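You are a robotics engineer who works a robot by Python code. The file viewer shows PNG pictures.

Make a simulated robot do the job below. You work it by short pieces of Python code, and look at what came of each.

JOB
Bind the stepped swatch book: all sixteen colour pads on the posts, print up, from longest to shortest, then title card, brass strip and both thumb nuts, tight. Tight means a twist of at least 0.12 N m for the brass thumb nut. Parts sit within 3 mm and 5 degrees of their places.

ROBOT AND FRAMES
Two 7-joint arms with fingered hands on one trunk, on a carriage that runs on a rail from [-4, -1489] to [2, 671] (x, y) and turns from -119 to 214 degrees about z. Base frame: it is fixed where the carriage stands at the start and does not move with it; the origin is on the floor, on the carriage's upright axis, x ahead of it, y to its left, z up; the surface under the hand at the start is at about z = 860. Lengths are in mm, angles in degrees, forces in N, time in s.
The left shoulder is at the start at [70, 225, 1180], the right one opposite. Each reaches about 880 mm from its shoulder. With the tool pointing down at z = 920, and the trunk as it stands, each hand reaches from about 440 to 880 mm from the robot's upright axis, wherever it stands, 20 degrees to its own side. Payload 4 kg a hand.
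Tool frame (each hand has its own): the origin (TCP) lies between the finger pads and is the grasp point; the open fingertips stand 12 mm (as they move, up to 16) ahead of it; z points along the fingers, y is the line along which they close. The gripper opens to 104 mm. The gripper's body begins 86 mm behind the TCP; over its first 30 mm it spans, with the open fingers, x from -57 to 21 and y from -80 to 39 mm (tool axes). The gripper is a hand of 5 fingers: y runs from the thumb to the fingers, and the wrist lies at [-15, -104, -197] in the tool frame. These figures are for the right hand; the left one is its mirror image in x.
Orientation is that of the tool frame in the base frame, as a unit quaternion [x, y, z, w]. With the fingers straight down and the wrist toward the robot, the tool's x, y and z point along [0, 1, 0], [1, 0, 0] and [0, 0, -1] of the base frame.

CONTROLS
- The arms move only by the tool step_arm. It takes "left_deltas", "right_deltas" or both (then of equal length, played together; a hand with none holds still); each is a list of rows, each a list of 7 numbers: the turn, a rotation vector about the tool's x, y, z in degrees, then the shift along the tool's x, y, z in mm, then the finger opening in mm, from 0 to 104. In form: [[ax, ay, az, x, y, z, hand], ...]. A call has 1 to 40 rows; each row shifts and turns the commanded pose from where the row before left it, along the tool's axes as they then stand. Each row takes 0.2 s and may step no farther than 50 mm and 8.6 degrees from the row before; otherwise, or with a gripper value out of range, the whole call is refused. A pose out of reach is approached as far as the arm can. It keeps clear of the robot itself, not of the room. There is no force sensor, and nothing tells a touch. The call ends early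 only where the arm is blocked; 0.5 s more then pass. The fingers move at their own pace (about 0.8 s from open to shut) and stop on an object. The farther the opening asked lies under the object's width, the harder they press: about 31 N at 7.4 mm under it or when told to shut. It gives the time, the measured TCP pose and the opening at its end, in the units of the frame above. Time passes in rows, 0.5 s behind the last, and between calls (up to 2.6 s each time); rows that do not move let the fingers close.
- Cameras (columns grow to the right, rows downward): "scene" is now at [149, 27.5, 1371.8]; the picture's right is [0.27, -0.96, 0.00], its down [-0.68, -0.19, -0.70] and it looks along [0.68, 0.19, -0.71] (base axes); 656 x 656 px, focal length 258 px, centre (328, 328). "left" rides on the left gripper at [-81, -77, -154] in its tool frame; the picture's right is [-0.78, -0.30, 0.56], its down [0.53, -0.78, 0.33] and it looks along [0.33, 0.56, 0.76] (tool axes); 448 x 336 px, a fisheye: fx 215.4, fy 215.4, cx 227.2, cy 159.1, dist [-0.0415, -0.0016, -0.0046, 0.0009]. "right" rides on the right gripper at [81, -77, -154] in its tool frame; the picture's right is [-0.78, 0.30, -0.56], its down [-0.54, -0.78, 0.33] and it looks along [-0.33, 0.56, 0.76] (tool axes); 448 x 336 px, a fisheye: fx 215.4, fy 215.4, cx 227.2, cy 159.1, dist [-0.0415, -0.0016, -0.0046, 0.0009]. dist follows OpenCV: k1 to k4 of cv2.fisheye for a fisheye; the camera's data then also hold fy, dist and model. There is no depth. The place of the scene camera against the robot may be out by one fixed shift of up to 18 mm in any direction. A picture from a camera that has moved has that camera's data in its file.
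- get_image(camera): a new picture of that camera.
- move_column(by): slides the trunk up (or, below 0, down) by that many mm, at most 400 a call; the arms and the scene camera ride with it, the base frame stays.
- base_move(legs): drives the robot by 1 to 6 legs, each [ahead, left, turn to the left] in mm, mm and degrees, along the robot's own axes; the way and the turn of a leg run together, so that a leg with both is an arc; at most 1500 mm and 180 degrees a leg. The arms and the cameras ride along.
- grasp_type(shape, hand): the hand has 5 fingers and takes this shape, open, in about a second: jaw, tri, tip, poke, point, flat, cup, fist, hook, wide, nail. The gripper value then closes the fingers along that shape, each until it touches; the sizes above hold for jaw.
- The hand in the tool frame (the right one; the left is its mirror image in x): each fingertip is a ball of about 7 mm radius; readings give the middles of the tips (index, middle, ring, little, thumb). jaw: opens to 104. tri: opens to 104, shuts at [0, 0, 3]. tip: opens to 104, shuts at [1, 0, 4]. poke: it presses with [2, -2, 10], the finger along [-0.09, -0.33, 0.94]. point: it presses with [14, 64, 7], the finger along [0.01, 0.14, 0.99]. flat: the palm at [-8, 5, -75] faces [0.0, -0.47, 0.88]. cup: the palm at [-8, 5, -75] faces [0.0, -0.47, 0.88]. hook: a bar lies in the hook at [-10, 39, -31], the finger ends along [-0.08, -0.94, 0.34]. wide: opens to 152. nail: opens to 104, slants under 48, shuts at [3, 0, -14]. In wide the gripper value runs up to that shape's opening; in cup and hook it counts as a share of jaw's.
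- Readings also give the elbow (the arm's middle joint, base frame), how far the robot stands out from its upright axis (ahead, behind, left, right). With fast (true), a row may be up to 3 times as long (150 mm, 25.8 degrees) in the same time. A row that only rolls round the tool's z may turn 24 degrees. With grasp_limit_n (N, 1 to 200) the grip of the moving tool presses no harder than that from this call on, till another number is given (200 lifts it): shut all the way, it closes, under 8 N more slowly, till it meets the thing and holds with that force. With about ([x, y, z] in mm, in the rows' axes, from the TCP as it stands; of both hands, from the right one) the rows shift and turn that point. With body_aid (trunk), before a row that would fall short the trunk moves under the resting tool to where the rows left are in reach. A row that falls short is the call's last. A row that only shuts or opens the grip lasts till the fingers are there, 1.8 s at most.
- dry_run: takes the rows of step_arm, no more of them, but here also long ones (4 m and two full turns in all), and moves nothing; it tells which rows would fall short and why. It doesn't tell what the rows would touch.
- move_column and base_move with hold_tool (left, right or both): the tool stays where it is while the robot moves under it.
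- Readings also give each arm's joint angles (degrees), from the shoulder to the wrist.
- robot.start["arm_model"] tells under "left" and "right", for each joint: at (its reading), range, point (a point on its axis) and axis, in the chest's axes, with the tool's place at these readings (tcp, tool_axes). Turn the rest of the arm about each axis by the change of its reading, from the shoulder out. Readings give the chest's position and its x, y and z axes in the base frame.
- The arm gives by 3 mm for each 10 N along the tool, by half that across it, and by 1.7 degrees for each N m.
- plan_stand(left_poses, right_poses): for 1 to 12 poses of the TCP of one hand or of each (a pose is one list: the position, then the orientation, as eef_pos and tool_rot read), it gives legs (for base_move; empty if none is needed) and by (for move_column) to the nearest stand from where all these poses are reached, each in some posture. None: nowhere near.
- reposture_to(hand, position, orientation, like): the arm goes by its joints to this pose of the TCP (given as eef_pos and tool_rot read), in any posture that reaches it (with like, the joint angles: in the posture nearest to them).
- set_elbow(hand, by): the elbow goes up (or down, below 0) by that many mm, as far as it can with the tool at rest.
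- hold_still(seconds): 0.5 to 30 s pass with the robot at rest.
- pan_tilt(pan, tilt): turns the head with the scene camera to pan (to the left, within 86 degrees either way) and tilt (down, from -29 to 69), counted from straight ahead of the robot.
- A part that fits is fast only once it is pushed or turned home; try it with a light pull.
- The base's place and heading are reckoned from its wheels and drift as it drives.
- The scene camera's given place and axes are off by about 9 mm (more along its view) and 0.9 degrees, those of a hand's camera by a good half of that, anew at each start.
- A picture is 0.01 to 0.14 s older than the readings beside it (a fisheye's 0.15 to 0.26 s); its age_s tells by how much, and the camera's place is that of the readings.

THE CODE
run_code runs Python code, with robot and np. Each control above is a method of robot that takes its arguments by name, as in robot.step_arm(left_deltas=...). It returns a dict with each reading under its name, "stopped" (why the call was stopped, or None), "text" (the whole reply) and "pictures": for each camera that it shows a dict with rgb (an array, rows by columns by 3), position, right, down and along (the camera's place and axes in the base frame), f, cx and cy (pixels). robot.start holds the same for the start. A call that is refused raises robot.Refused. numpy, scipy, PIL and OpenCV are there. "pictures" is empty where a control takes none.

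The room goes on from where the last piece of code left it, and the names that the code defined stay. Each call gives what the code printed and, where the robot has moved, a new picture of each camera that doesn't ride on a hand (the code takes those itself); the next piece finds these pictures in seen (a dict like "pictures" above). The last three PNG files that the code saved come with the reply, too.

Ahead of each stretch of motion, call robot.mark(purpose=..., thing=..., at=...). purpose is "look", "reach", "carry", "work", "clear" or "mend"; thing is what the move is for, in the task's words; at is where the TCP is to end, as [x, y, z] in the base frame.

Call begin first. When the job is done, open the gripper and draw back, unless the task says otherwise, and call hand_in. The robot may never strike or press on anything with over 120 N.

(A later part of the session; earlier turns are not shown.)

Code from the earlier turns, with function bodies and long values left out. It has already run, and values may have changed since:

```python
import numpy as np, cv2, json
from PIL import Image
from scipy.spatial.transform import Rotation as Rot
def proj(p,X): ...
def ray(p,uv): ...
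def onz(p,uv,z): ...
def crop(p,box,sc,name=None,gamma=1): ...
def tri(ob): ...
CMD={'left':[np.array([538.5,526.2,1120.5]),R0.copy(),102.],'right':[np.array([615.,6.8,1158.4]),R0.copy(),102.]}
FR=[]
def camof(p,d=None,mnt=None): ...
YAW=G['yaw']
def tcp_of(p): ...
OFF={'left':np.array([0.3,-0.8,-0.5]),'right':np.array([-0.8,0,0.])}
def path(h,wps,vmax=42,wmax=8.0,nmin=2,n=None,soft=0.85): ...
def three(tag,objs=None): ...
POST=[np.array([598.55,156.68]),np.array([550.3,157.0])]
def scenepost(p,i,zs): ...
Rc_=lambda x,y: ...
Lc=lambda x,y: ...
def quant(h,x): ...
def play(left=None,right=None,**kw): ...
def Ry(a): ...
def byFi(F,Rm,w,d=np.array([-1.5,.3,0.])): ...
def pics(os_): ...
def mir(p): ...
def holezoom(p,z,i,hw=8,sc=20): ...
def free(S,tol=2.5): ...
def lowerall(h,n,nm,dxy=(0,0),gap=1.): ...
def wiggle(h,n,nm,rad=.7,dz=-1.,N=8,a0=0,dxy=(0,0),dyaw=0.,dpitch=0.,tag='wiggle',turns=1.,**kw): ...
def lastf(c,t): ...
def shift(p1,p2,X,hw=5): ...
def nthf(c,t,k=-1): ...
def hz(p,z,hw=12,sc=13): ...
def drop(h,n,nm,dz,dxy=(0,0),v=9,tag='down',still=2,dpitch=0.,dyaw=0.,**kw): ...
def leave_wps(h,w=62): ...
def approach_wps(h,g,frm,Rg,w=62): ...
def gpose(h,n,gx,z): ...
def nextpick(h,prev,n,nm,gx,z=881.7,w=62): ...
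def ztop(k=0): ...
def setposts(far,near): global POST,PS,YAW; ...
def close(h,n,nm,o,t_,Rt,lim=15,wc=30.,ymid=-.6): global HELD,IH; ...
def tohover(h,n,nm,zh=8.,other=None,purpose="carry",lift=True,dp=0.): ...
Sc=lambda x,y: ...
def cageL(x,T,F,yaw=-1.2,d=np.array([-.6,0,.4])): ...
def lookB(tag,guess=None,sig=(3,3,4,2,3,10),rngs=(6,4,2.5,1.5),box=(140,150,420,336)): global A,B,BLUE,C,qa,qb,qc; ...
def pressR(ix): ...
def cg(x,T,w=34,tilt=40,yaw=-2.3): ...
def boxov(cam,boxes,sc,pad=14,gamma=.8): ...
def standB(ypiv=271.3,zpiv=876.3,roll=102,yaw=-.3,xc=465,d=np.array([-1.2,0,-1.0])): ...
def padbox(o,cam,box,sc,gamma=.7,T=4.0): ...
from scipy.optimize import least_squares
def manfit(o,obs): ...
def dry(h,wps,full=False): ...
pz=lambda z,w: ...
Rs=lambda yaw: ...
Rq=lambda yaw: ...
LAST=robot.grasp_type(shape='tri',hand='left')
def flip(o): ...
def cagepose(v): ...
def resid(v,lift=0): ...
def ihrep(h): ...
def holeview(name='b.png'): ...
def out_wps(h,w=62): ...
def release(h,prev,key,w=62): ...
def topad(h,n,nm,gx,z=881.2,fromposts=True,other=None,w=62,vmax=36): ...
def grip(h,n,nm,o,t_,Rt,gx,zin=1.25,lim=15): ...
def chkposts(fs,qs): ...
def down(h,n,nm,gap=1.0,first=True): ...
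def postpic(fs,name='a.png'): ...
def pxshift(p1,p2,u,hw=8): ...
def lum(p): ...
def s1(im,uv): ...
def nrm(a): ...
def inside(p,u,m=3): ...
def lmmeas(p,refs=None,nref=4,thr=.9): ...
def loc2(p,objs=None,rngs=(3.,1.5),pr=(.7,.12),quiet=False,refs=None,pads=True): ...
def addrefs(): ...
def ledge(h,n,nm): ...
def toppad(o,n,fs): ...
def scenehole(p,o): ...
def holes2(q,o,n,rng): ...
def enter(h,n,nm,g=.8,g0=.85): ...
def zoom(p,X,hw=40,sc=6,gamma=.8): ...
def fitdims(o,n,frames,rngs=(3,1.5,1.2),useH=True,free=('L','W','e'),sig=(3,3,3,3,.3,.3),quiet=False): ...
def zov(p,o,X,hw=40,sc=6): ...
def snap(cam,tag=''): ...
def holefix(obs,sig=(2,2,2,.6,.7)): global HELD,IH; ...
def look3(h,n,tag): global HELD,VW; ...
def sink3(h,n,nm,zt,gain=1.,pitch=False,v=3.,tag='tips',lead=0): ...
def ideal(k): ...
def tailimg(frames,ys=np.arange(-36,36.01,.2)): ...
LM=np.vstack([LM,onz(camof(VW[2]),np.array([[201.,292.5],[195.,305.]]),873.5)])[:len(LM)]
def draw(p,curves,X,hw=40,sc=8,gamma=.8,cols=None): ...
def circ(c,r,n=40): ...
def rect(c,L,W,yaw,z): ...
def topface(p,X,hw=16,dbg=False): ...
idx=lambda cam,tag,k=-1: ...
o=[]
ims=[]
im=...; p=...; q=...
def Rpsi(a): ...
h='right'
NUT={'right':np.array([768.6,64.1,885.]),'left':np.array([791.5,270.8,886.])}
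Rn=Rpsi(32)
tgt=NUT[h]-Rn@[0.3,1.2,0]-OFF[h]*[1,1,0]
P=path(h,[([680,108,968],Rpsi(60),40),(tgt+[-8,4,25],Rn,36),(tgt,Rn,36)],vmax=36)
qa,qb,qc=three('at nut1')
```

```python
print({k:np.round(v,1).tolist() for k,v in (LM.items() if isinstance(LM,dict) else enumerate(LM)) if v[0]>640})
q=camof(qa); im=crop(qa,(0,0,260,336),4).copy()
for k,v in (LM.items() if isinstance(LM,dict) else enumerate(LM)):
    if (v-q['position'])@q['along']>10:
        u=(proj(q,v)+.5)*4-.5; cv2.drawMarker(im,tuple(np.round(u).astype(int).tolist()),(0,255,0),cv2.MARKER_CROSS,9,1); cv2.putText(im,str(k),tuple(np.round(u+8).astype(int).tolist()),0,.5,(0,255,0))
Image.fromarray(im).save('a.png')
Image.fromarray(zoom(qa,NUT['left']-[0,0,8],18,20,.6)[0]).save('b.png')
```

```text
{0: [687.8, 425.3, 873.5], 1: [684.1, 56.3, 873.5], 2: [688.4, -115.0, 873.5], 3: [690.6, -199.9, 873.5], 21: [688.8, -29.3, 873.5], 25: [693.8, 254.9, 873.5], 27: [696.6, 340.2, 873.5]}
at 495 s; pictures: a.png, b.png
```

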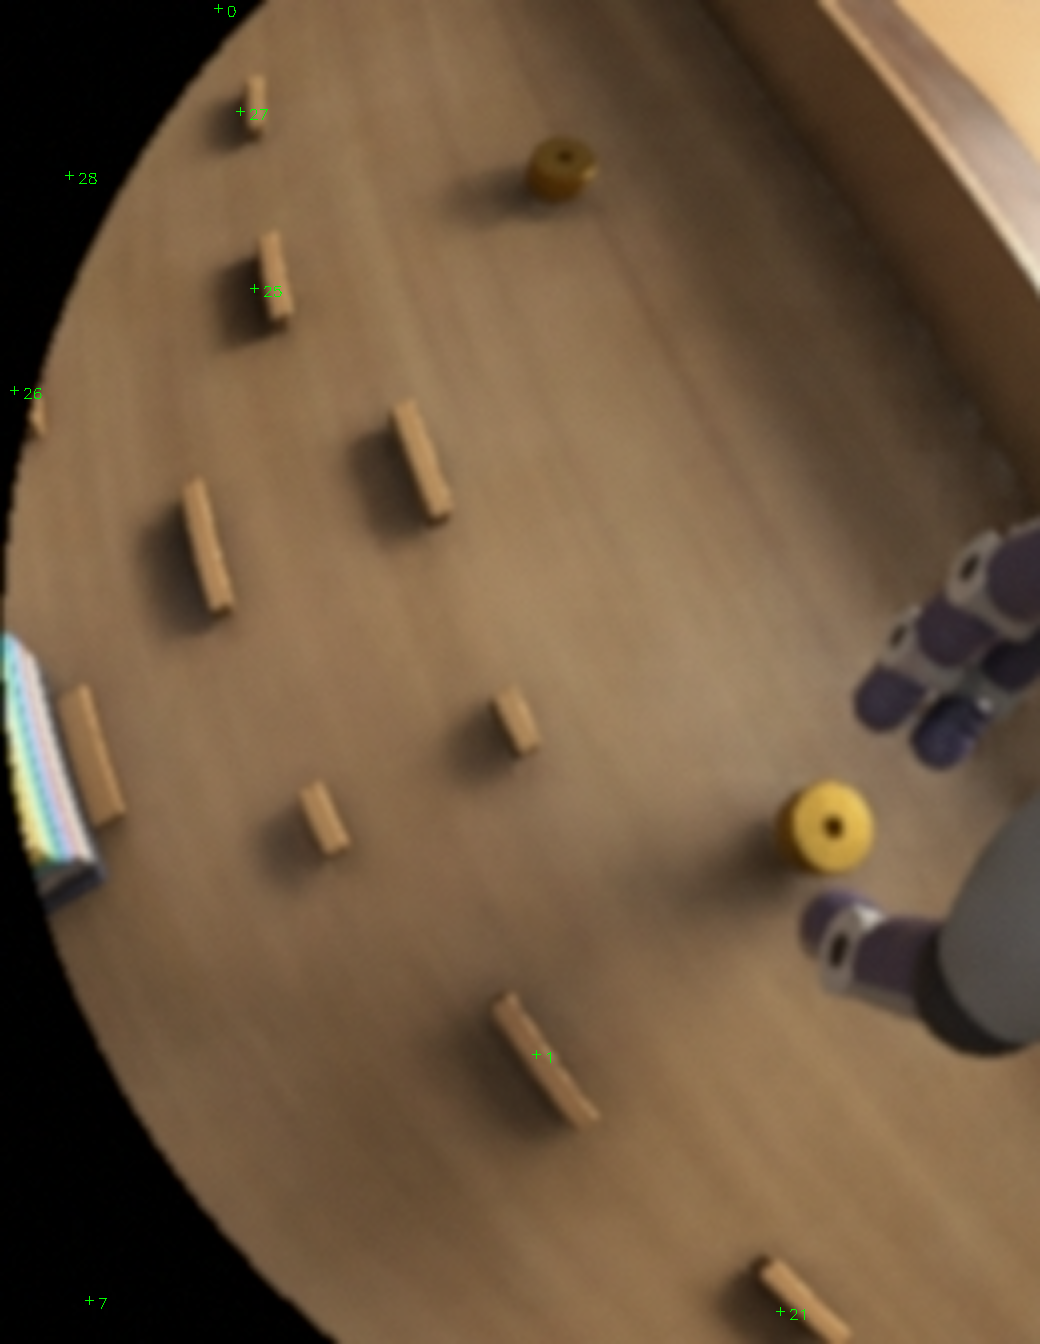

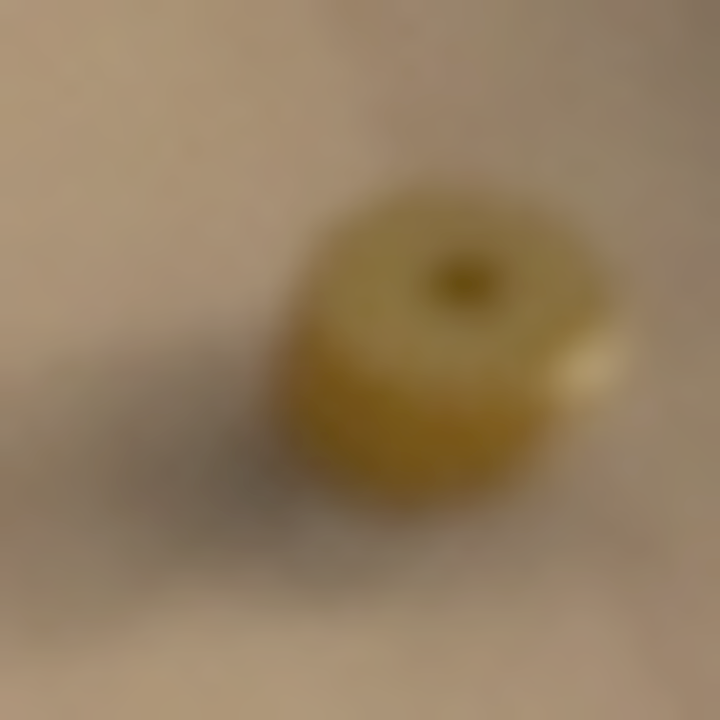

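```python
def holec(p,u0,hw=3.5):
    sc=8; u=np.round(u0).astype(int); x0,y0=u-8
    L=crop(p,(x0,y0,x0+17,y0+17),sc).astype(np.float32)[...,:2].mean(2)
    yy,xx=np.mgrid[:L.shape[0],:L.shape[1]]; U=np.stack([(xx+.5)/sc-.5+x0,(yy+.5)/sc-.5+y0],-1); c=np.array(u0,float)
    for it in range(5):
        r=np.linalg.norm(U-c,axis=-1); m=r<hw; bg=np.median(L[(r>hw-.7)&(r<hw+.5)]); lo=L[m].min(); w=np.clip((bg-L)-(bg-lo)*.35,0,None)*m
        c=(U*w[...,None]).sum((0,1))/w.sum()
    return c
ob1=[(637,holec(FR[637],[266,286.7])),(640,holec(FR[640],[265.6,288])),(idx('right','at nut1'),holec(qa,[208.3,206.4])),(idx('right','strip released'),holec(FR[idx('right','strip released')],[266.6,315.3],2.5))]
ob2=[(622,holec(FR[622],[174,311])),(624,holec(FR[624],[175,311.3])),(idx('right','at nut1'),holec(qa,[140.7,39],2.5))]
print(ob1,ob2)
print(tri([(camof(FR[i]),u) for i,u in ob1]+[(camof(FR[idx('scene','strip released')]),np.array([356.06,273.27]))]))
print(tri([(camof(FR[i]),u) for i,u in ob2]+[(camof(FR[623]),np.array([287.96,267.43]))]))
for z in (881,883,885,887): print(z,[onz(camof(FR[i]),u,z)[:2].round(1) for i,u in ob1],[onz(camof(FR[i]),u,z)[:2].round(1) for i,u in ob2])
C=onz(camof(qa),ob1[2][1],884.); C2=onz(camof(qa),ob2[2][1],884.)
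Image.fromarray(np.hstack([draw(qa,[circ(c_,10),circ(c_-[0,0,10],10),circ(c_-[0,0,16],10),circ(c_,2)],c_-[0,0,8],20,18,.7,cols=[(0,255,0),(0,255,255),(255,0,0),(0,0,255)]) for c_ in (C,C2)])).save('a.png')
```

```text
[(637, array([265.76, 286.72])), (640, array([265.58, 288.15])), (657, array([207.89, 206.34])), (654, array([266.6 , 315.13]))] [(622, array([173.98, 311.15])), (624, array([174.93, 311.2 ])), (657, array([140.81,  38.66]))]
(array([768.84,  63.96, 884.63]), [array([0.3, 0.1]), array([0.2, 0.2]), array([-0.8, -0.7]), array([-0.4,  0.2]), array([ 0.1, -0.1])])
(array([795.6 , 271.28, 883.22]), [array([-0.3,  0.2]), array([-0.3, -0.1]), array([-0.3,  0.3]), array([-0. ,  0.1])])
881 [array([772.1,  64.3]), array([772.3,  64.3]), array([771.2,  62.4]), array([773.7,  64.1])] [array([797.6, 271.3]), array([797.7, 271.6]), array([797.9, 274.2])]
883 [array([770.1,  64.1]), array([770.2,  64.2]), array([770.1,  62.7]), array([771.4,  64.3])] [array([795.3, 271.1]), array([795.4, 271.4]), array([796.4, 272.1])]
885 [array([768. ,  63.9]), array([768.2,  64. ]), array([768.9,  63.1]), array([769. ,  64.5])] [array([792.9, 270.9]), array([793. , 271.2]), array([794.9, 270. ])]
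887 [array([766. ,  63.8]), array([766.1,  63.9]), array([767.8,  63.4]), array([766.7,  64.7])] [array([790.5, 270.7]), array([790.7, 271. ]), array([793.5, 267.9])]
at 495 s; pictures: a.png
```

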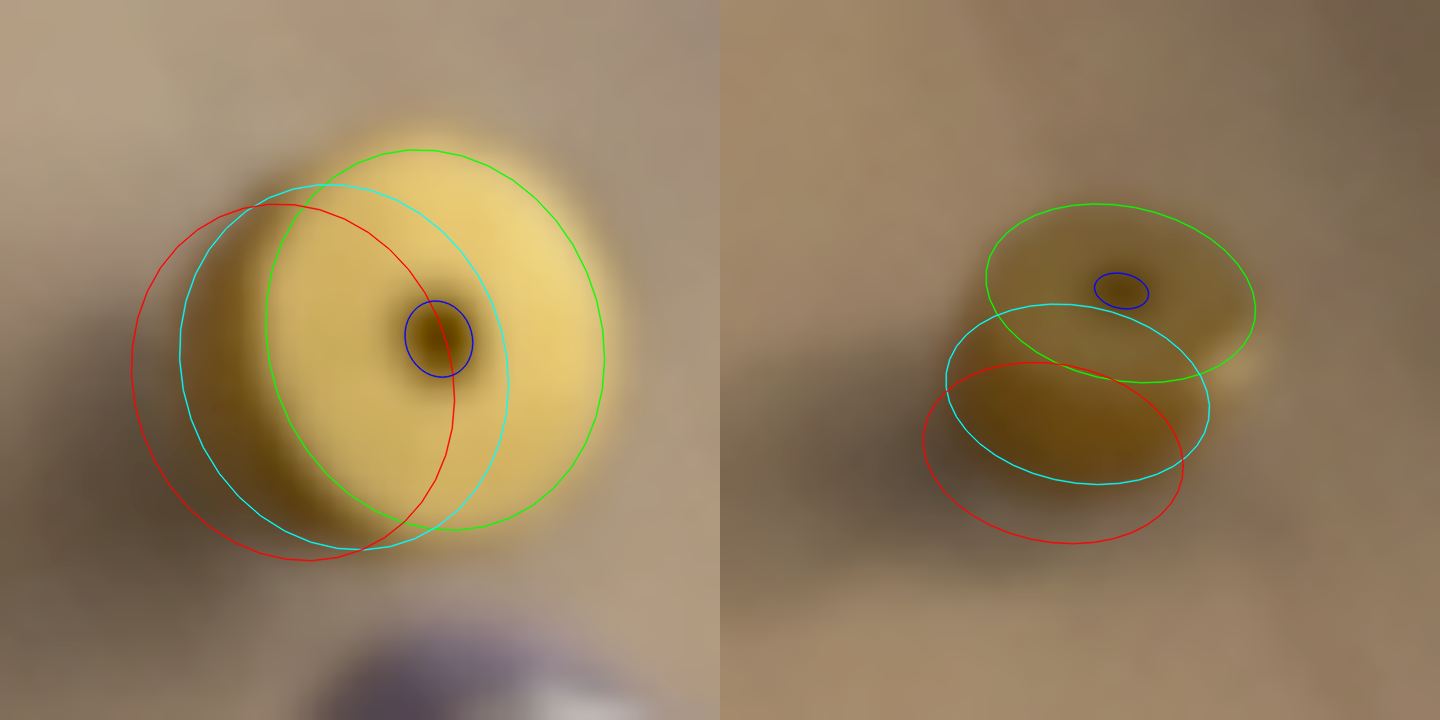

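```python
h='right'; p0,Rc,_=CMD[h]; tg=p0+[-1.2,-1.3,0]; tg[2]=881.3
robot.mark(purpose="reach",thing="thumb nut",at=tg.tolist())
P=path(h,[(tg,Rc,36)],vmax=14); play(right=P+[P[-1]],tol=4.5)
pa=snap('right','nut1 down'); pa.setdefault('d',np.zeros(6)); T,Rt=tcp_of(pa); u=holec(pa,proj(camof(pa),[769.3,63.2,884])); C=onz(camof(pa),u,884.); print(T,C,Rt.T@(C-T),LAST['right_fingertips'])
tips=np.array(LAST['right_fingertips'])[[0,1,4]]@Rt.T+T
Image.fromarray(draw(pa,[circ(C,10.5),circ(C,2)]+[[t] for t in tips],C,45,9)).save('a.png')
```

```text
right cmd [768.34  61.61 881.3 ] err [ 1.46 -0.41  1.6 ] rot [ 0.04 -0.16 -0.15] w 35.1 t 496.3 n 5
[769.61  62.01 884.39] [770.47  63.13 884.  ] [0.5  1.32 0.39] [[8.5, 25.1, 3.9], [-8.2, 24.9, 3.6], [-24.3, -7.3, -55.1], [-35.9, -8.1, -60.6], [-0.2, -25.5, 3.0]]
at 496 s; pictures: scene, a.png
```

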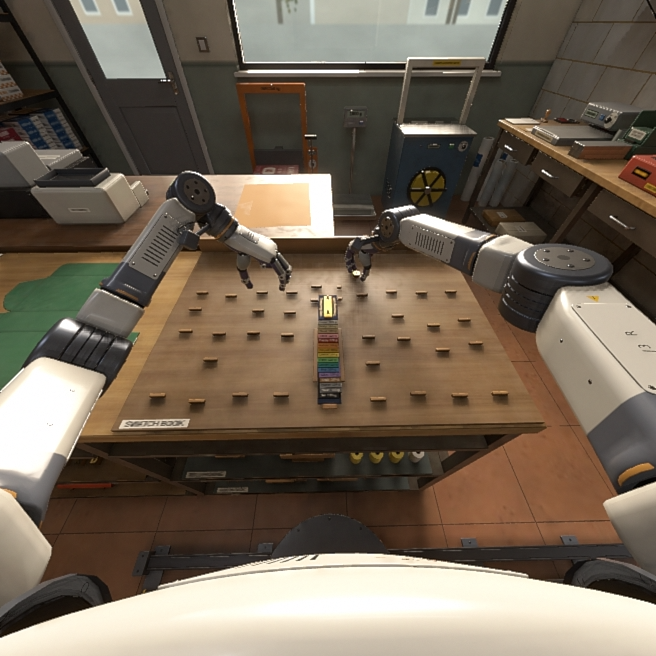

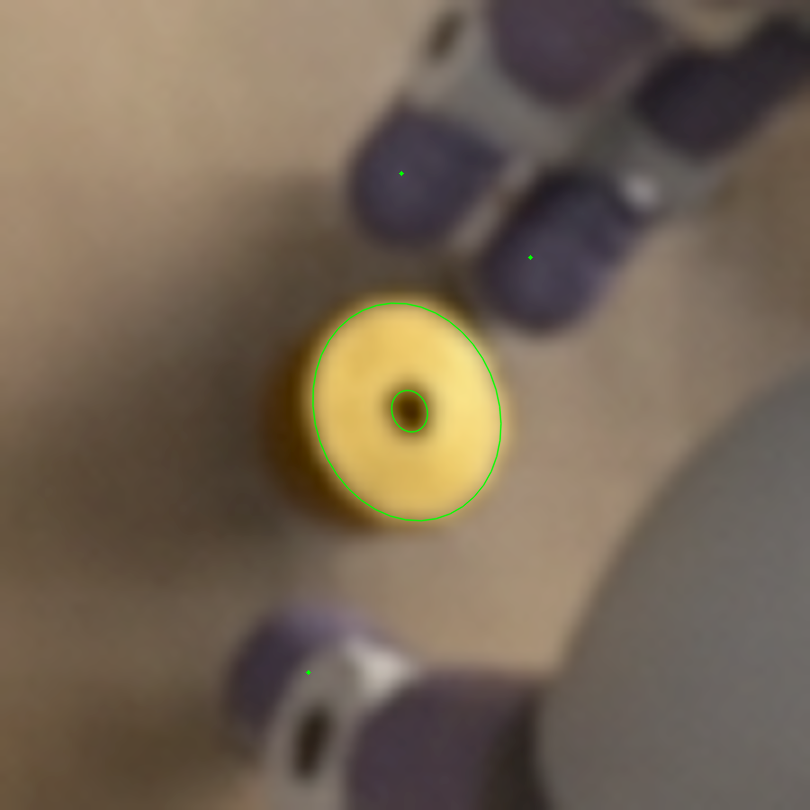

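```python
p0,Rc,_=CMD[h]
play(right=[[p0,Rc,5.]]*2,grasp_limit_n=15,tol=4.5)
pb=snap('right','nut1 closed'); pb.setdefault('d',np.zeros(6)); T,Rt=tcp_of(pb); u=holec(pb,proj(camof(pb),C)); C=onz(camof(pb),u,884.); print(T,C,Rt.T@(C-T),LAST['right_fingertips'],u)
tips=np.array(LAST['right_fingertips'])[[0,1,4]]@Rt.T+T
Image.fromarray(draw(pb,[circ(C,11),circ(C-[0,0,10],11),circ(C,2)]+[[t] for t in tips],C,35,12)).save('a.png')
```

```text
right cmd [768.34  61.61 881.3 ] err [ 1.46 -0.61  1.6 ] rot [ 0.04 -0.16 -0.15] w 17.0 t 497.8 n 2
[769.69  61.89 884.28] [771.21  62.44 884.  ] [-0.34  1.57  0.28] [[8.9, 14.3, 4.4], [-8.4, 12.8, 2.8], [-25.6, -7.1, -62.6], [-35.7, -8.0, -68.4], [-0.8, -14.9, 1.9]] [220.96 200.36]
at 498 s; pictures: scene, a.png
```

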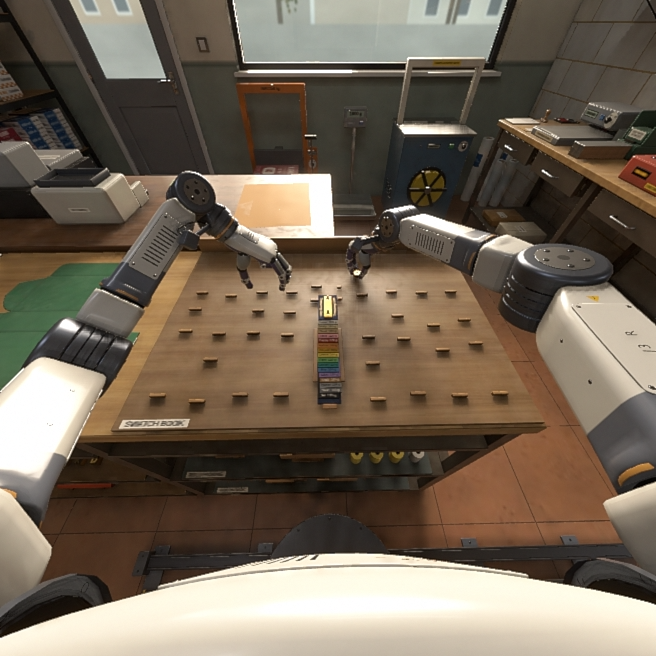

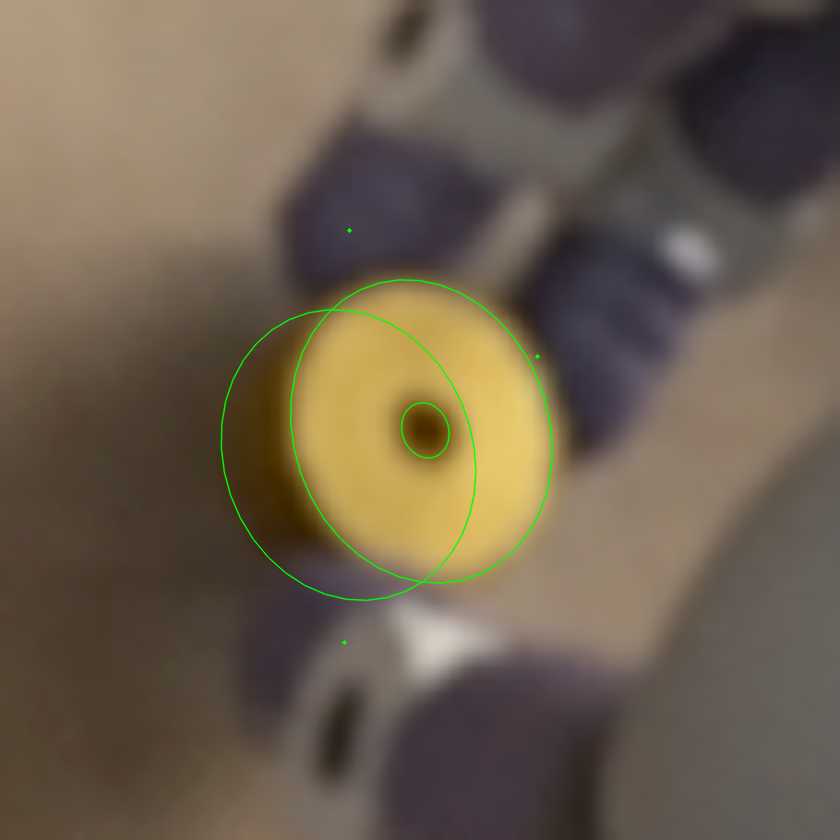

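```python
def nutedge(p,C,R=11.,Rn=np.eye(3),rng=2.5,n=72):
    q=camof(p); t=np.arange(n)/n*2*np.pi; E=np.c_[np.cos(t),np.sin(t),0*t]@Rn.T
    U=proj(q,C+R*E); Nn=proj(q,C+(R+.1)*E)-U
    Tn=np.roll(U,-1,0)-np.roll(U,1,0); N2=np.c_[Tn[:,1],-Tn[:,0]]; N2/=np.linalg.norm(N2,axis=1)[:,None]; N2*=np.sign((N2*Nn).sum(1))[:,None]
    s=np.arange(-rng-1.5,rng+1.51,.125); G_=p['rgb'].astype(np.float32)[...,:2].mean(2)
    M=(U[:,None]+s[None,:,None]*N2[:,None]).astype(np.float32); V=cv2.remap(G_,M[...,0],M[...,1],cv2.INTER_CUBIC)
    D=-(V[:,8:]-V[:,:-8]); sm=s[4:-4]; D=np.where(np.abs(sm)<=rng,D,0); out=[]
    for i in range(n):
        j=D[i].argmax()
        if D[i,j]<8: continue
        w=np.clip(D[i]-.6*D[i,j],0,None)*(np.abs(sm-sm[j])<1.3); out.append((t[i],*(U[i]+N2[i]*(w@sm/w.sum())),D[i,j]))
    return np.array(out)
def nutfit(p,C,fixz=True,R=None,tiltpr=5.,it=2,hole=True):
    q=camof(p); x=np.r_[C,0,0,R or 11.]
    for _ in range(it):
        Rn=Rot.from_rotvec(np.radians([x[3],x[4],0])).as_matrix(); e=nutedge(p,x[:3],x[5],Rn); rays=ray(q,e[:,1:3]); uh=holec(p,proj(q,x[:3]))
        def f(x):
            nz=Rot.from_rotvec(np.radians([x[3],x[4],0])).as_matrix()[:,2]; tt=((x[:3]-q['position'])@nz)/(rays@nz); X=q['position']+rays*tt[:,None]
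            r=(np.linalg.norm(X-x[:3],axis=1)-x[5])/.15; r=np.sign(r)*np.sqrt(2*np.log1p(r*r/2))*.5
            return np.r_[r,(x[2]-C[2])/(.02 if fixz else 3),x[3:5]/tiltpr,(x[5]-(R or 11))/(.02 if R else 1),(proj(q,x[:3])-uh)/(.3 if hole else 100)]
        o=least_squares(f,x); x=o.x
    sd=np.sqrt(np.diag(np.linalg.inv(o.jac.T@o.jac))); return x,sd,e
for p_ in (qa,pa,pb):
    x,sd,e=nutfit(p_,onz(camof(p_),holec(p_,{id(qa):[208,206],id(pa):[219.5,199.5],id(pb):[221,200.4]}[id(p_)]),884.)); print(p_['tag'],x,sd,len(e))
NH={'right':Rt.T@(C-T)}
p0,Rc,w0=CMD[h]; R90=Rpsi(90)
hov=np.r_[POST[0],980.]-R90@NH[h]-np.array([-.4,2,1.5])
robot.mark(purpose="carry",thing="thumb nut",at=[hov[0],hov[1],963])
P=path(h,[(p0+[0,0,22],Rc,w0),([735,82,962],Rpsi(45),w0),([650,130,990],Rpsi(76),w0),(hov,R90,w0)],vmax=30,wmax=6)
play(right=P+[P[-1]]*2,tol=4.5)
qa,qb,qc=three('nut1 hover')
T,Rt=tcp_of(qa); print(T,T-CMD[h][0],LAST['right_fingertips'])
X=[598,156,962]
Image.fromarray(np.hstack([zoom(qa,X,40,8)[0],zoom(qb,X,40,8)[0],zoom(qc,X,20,16)[0]])).save('a.png')
```

```text
at nut1 [769.69  62.95 884.     1.17  -4.82  10.1 ] [0.06 0.06 0.02 1.27 1.26 0.07] 72
nut1 down [770.52  63.27 884.    -0.29  -2.96  10.43] [0.06 0.06 0.02 1.01 1.01 0.07] 72
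nut1 closed [771.35  62.56 884.    -2.7   -4.26  10.5 ] [0.06 0.06 0.02 1.11 1.01 0.07] 72
right cmd [598.26 152.23 978.78] err [-0.06  1.17  1.12] rot [-0.23  0.23  0.  ] w 15.3 t 501.8 n 18
right nut1 hover d [ 0.22 -0.06 -0.06 -0.07 -0.18 -0.55] sd [0.23 0.23 0.2  0.07 0.1  0.03] n 22 lm 8 rms 1.03
left nut1 hover d [ 1.03  0.6   1.42  0.01 -0.14 -0.05] sd [0.13 0.12 0.14 0.06 0.06 0.02] n 28 lm 11 rms 0.55
scene nut1 hover d [ 0.07  0.23  0.2   0.    0.05 -0.04] sd [0.41 0.55 0.37 0.04 0.05 0.03] n 34 lm 14 rms 0.54
[597.04 153.9  979.82] [-1.23  1.68  1.04] [[7.8, 15.4, 4.2], [-9.0, 13.3, 3.8], [-24.7, -3.5, -65.5], [-37.4, -6.2, -70.4], [0.5, -15.3, 2.9]]
at 502 s; pictures: scene, a.png
```

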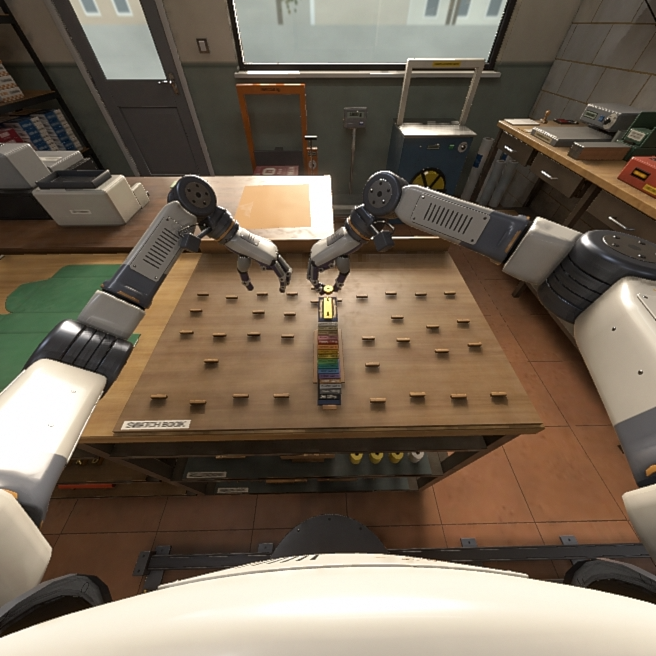

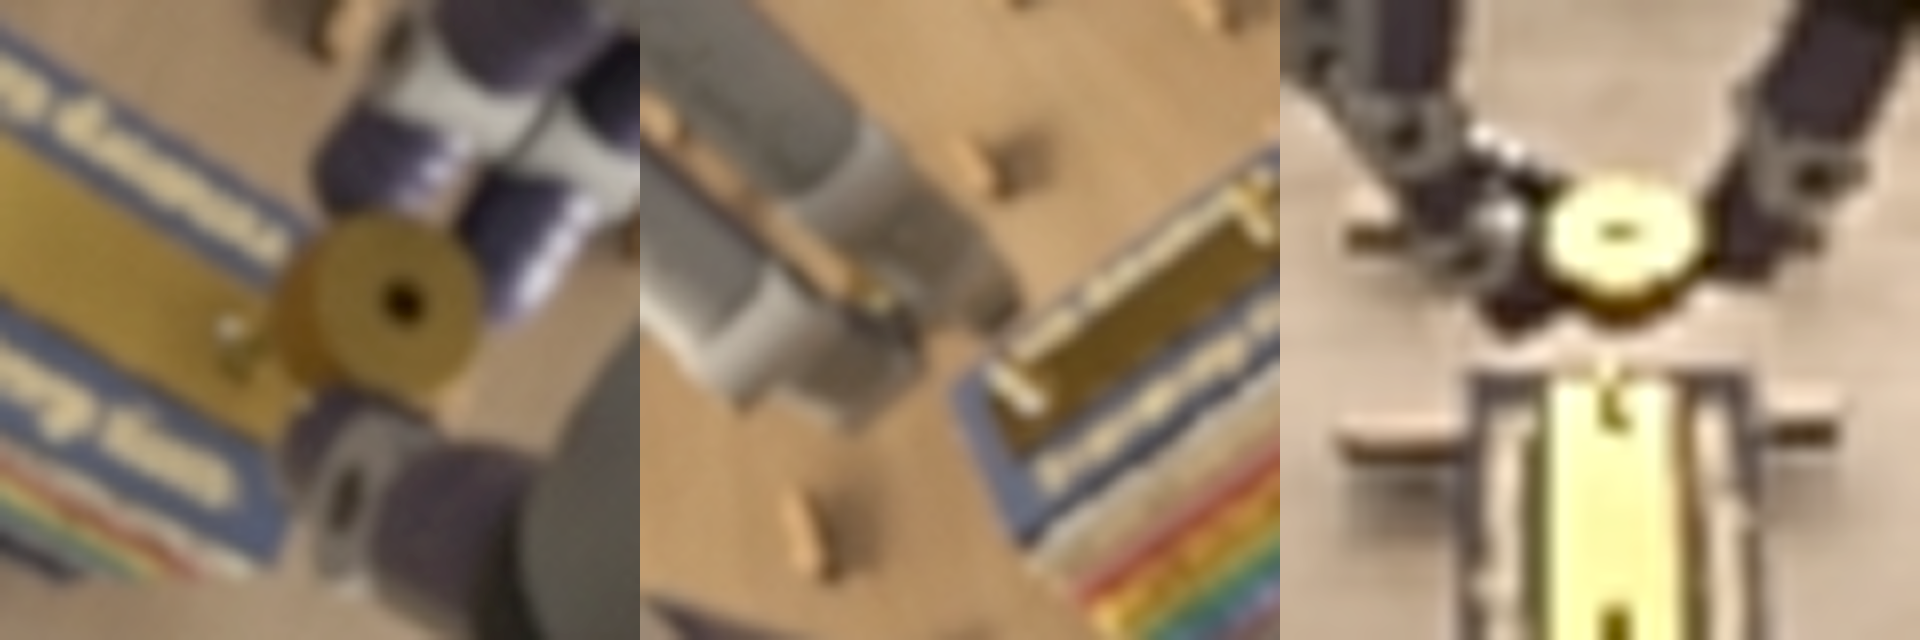

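```python
def nutcurves(Ct,nz=np.array([0,0,1.]),R=10.75):
    a=np.cross([0,1,0],nz); a/=np.linalg.norm(a); b=np.cross(nz,a); t=np.linspace(0,2*np.pi,40)[:,None]
    c=lambda d,r: Ct-d*nz+r*(np.cos(t)*a+np.sin(t)*b)
    return [c(0,R),c(10,R),c(0,2),c(16,6)]
def postcurves(k,P_=None):
    P_=POST[k] if P_ is None else P_; return [circ([*P_[:2],941.4],2),circ([*P_[:2],952],2)]
u=holec(qa,[221,200.4]); print('hole px',u)
C=onz(camof(qa),u,T[2]-.3); print(C,Rt.T@(C-T))
cs,pts,el=topface(qc,C,hw=7); print(cs,el); print(tri([(camof(qa),u),(camof(qc),cs)]))
cur=nutcurves(C)+postcurves(0)+[rect(np.mean(POST,0),68,18,YAW,941.4)]
cols=[(0,255,0),(0,255,255),(0,255,0),(255,0,255),(255,0,0),(255,0,0),(0,0,255)]
Image.fromarray(np.hstack([draw(qa,cur,X,32,10,.7,cols),draw(qb,cur,X,32,10,.7,cols),draw(qc,cur,X,16,20,.8,cols)])).save('a.png')
u0=np.array([221,200]); bx=(u0[0]-28,u0[1]-28,u0[0]+28,u0[1]+28)
Image.fromarray(np.hstack([crop(p_,bx,11,gamma=.65) for p_ in (pa,pb,qa)])).save('b.png')
```

```text
hole px [220.98 200.4 ]
[597.43 155.46 979.52] [-0.38  1.56  0.3 ]
[327.95 287.89] ((327.9455261230469, 287.88909912109375), (5.638404369354248, 8.482085227966309), 86.99298095703125)
(array([596.22, 154.31, 981.47]), [array([-0.3,  0.1]), array([-0.1, -0.1])])
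at 502 s; pictures: a.png, b.png
```

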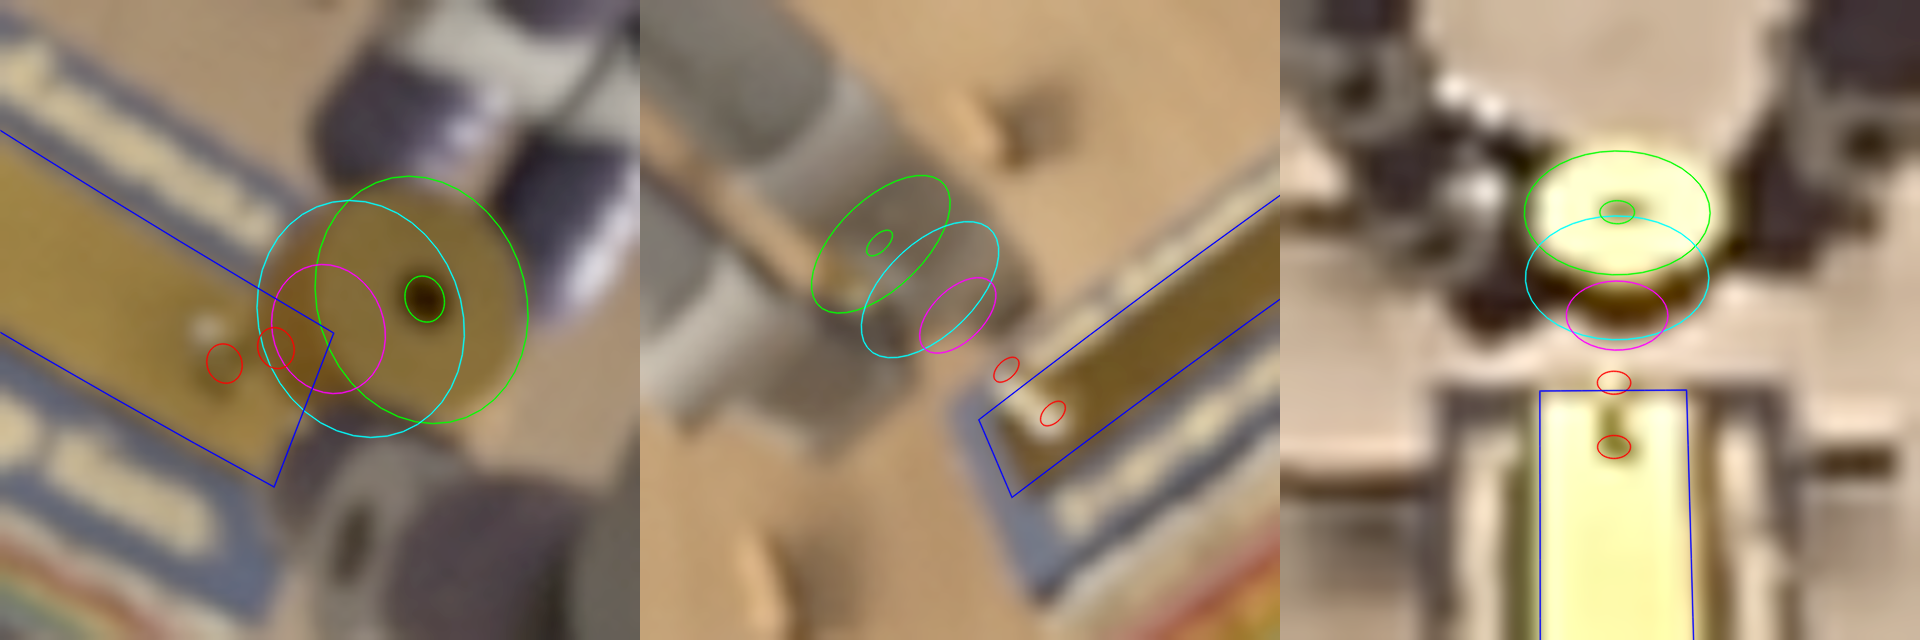

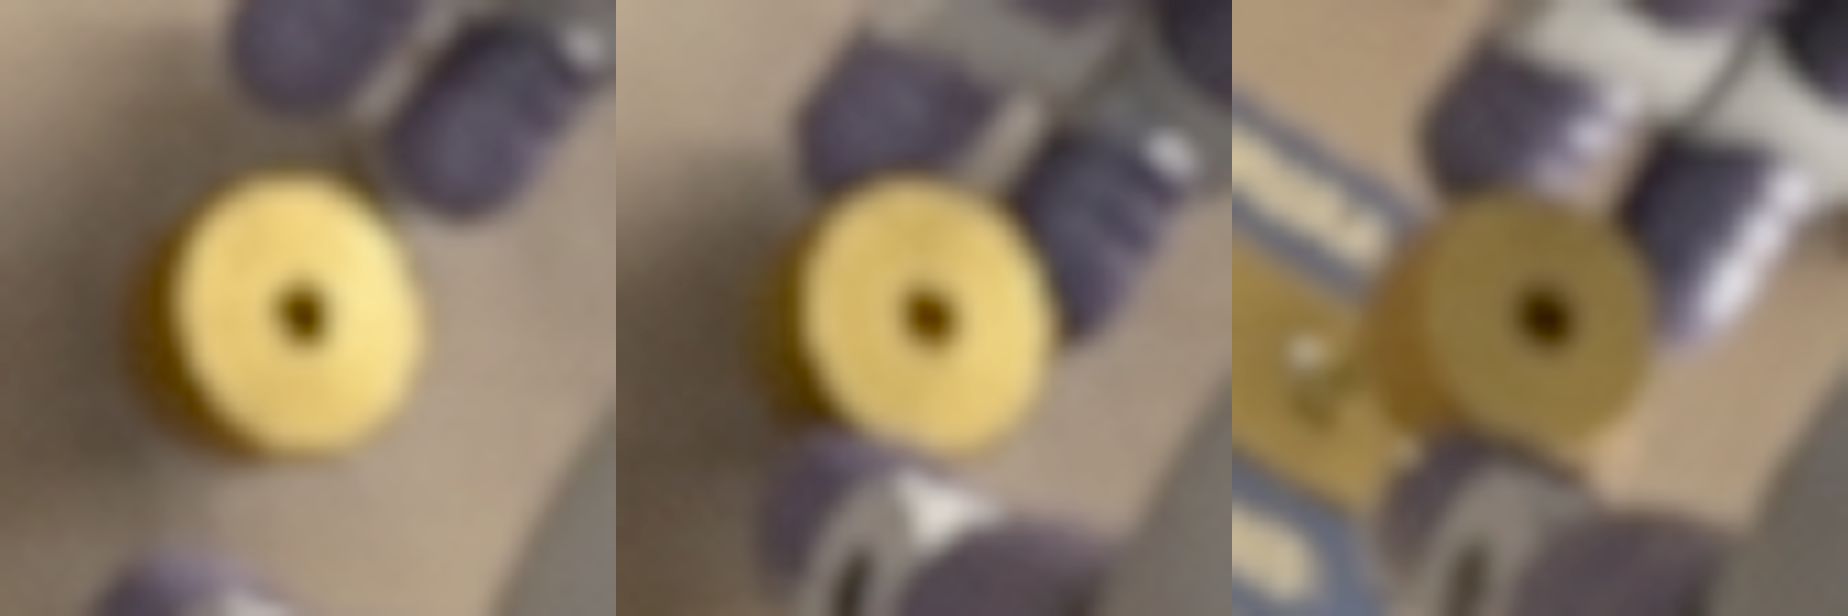

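```python
def planeimg(p,O,e1,e2,r1,r2,sc=20):
    q=camof(p); a=np.arange(r1[0],r1[1],1/sc); b=np.arange(r2[1],r2[0],-1/sc); A,B=np.meshgrid(a,b)
    Xw=np.array(O,float)+A[...,None]*np.array(e1,float)+B[...,None]*np.array(e2,float)
    U=proj(q,Xw.reshape(-1,3)).reshape(A.shape+(2,)).astype(np.float32)
    return cv2.remap(p['rgb'].astype(np.float32),U[...,0],U[...,1],cv2.INTER_CUBIC),a,b
def sideview(ps,P_,r1=(-16,16),z=(932,990),sc=14,gamma=.8,zl=(941.4,952)):
    q=camof(ps[0]); v=np.r_[P_[:2],0]-q['position']*[1,1,0]; v/=np.linalg.norm(v); e1=np.array([v[1],-v[0],0])
    im,a,b=planeimg(ps[0],np.r_[P_[:2],0],e1,[0,0,1],r1,z,sc)
    im=np.mean([planeimg(p,np.r_[P_[:2],0],e1,[0,0,1],r1,z,sc)[0] for p in ps],0); raw=im.copy()
    im=(255*(np.clip(im,0,255)/255)**gamma).astype(np.uint8).copy()
    for x_ in(-10,0,10):
        c=int((x_-r1[0])*sc); im[::6,c]=(0,255,0)
    for z_ in zl: im[int((z[1]-z_)*sc),::6]=(255,0,0)
    return im,raw,a,b,e1
Lf=[FR[idx('left',t)] for t in('at nut1','nut1 hover')]; Sf=[FR[idx('scene',t)] for t in('at nut1','nut1 hover')]
out=[]
for ps in ([Lf[0]],[Lf[1]],[Sf[0]],[Sf[1]],[qa]):
    im,raw,a,b,e1=sideview(ps,POST[0],r1=(-13,13),z=(928,995)); out.append(im); print(ps[0]['cam'],e1)
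Image.fromarray(np.hstack(out)).save('a.png')
out=[]
for ps in ([Lf[0]],[Lf[1]],[Sf[0]],[Sf[1]],[qa]):
    im,raw,a,b,e1=sideview(ps,POST[1],r1=(-13,13),z=(928,965)); out.append(im); print(ps[0]['cam'],e1)
Image.fromarray(np.hstack(out)).save('b.png')
```

```text
left [-0.98 -0.21  0.  ]
left [-0.98 -0.21  0.  ]
scene [-0.03 -1.    0.  ]
scene [-0.03 -1.    0.  ]
right [ 0.67 -0.74  0.  ]
left [-1. -0.  0.]
left [-1. -0.  0.]
scene [-0.03 -1.    0.  ]
scene [-0.03 -1.    0.  ]
right [ 0.92 -0.38  0.  ]
at 502 s; pictures: a.png, b.png
```

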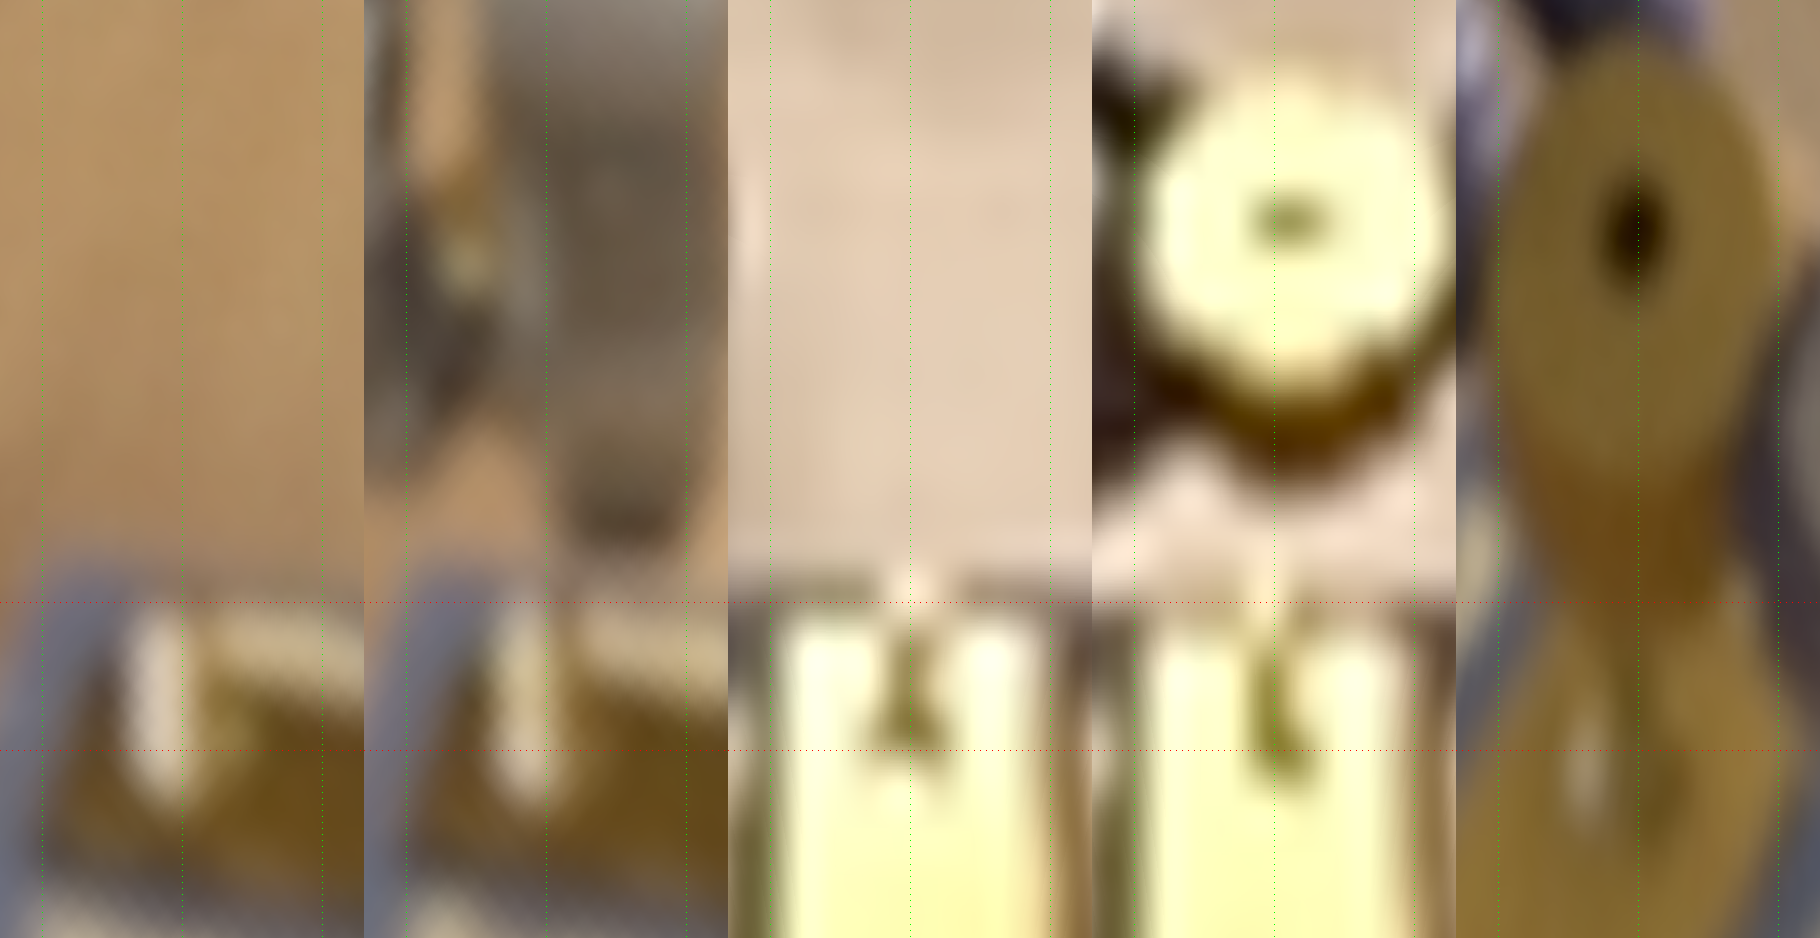

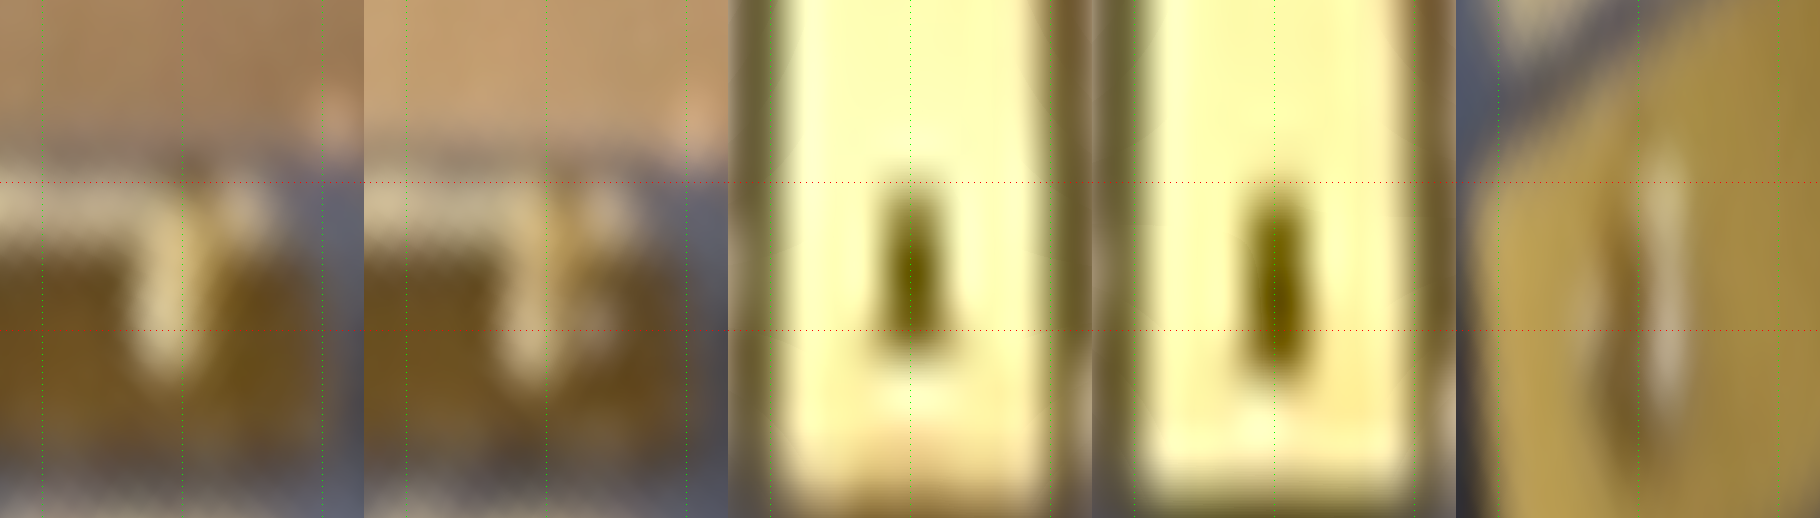

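```python
Xn=[769,64,872]
Image.fromarray(np.hstack([draw(qa,[[[769,64,868]]],Xn,20,14),draw(qc,[[[769,64,868]]],Xn,14,20),draw(Sf[0],[[[769,64,868]]],Xn,14,20)])).save('a.png')
```

```text
at 502 s; pictures: a.png
```

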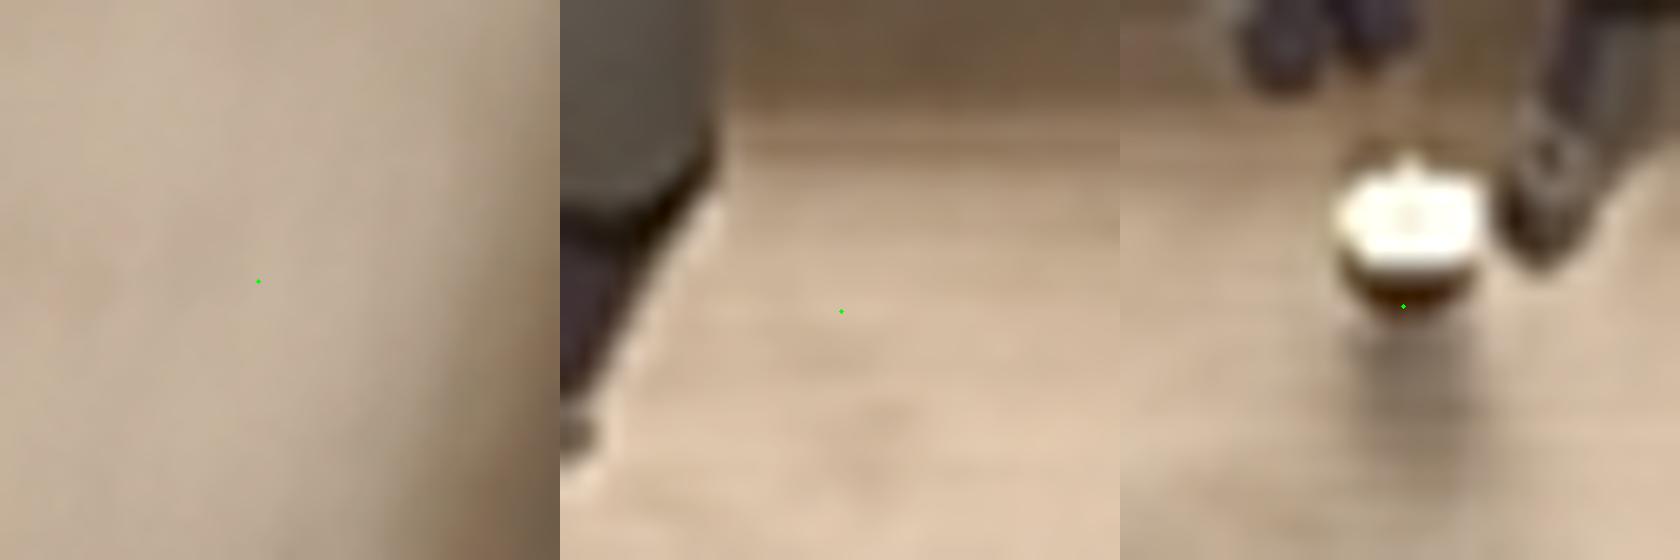

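```python
NH['right']=Rt.T@(onz(camof(qa),u,981.0)-T); print(NH)
p0,Rc,w0=CMD[h]; tg=p0+[1.6,1.1,-10.3]
P=path(h,[(p0+[1.4,1.0,-5],Rc,w0),(tg,Rc,w0)],vmax=8); play(right=P+[P[-1]]*2,tol=4.5)
def nutlook(h,k,tag,z=(928,985)):
    global qa,qb,qc
    qa,qb,qc=three(tag); own,oth=(qa,qb) if h=='right' else (qb,qa)
    T,Rt=tcp_of(own); C0=T+Rt@NH[h]; u=holec(own,proj(camof(own),C0)); C=onz(camof(own),u,C0[2])
    print('tcp',T,'true-cmd',T-CMD[h][0],'hole px',u,'nut top',C,'rel post',C[:2]-POST[k],'in hand',Rt.T@(C-T))
    out=[sideview([p],POST[k],r1=(-20,20),z=z,sc=14,zl=(941.4,952,C[2]))[0] for p in (oth,qc,own)]
    Image.fromarray(np.hstack(out)).save('a.png'); return C
C=nutlook('right',0,'nut1 tip')
```

```text
{'right': array([ 0.37,  0.86, -1.18])}
right cmd [599.86 153.33 968.48] err [1.64 2.07 1.02] rot [-0.23  0.23  0.  ] w 15.3 t 502.8 n 5
right nut1 tip d [-1.03  0.74 -0.19 -0.02 -0.08 -0.03] sd [0.23 0.26 0.23 0.09 0.1  0.03] n 18 lm 6 rms 0.85
left nut1 tip d [ 0.87  0.42  1.52  0.02 -0.13 -0.04] sd [0.13 0.12 0.14 0.06 0.06 0.03] n 30 lm 12 rms 0.67
scene nut1 tip d [ 0.08  0.08  0.42  0.01  0.07 -0.04] sd [0.41 0.54 0.37 0.04 0.05 0.03] n 34 lm 14 rms 0.45
tcp [599.74 155.2  970.32] true-cmd [-0.13  1.88  1.84] hole px [220.98 200.37] nut top [599.35 156.09 971.5 ] rel post [1.15 0.29] in hand [ 0.38  0.89 -1.18]
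at 503 s; pictures: scene, a.png
```

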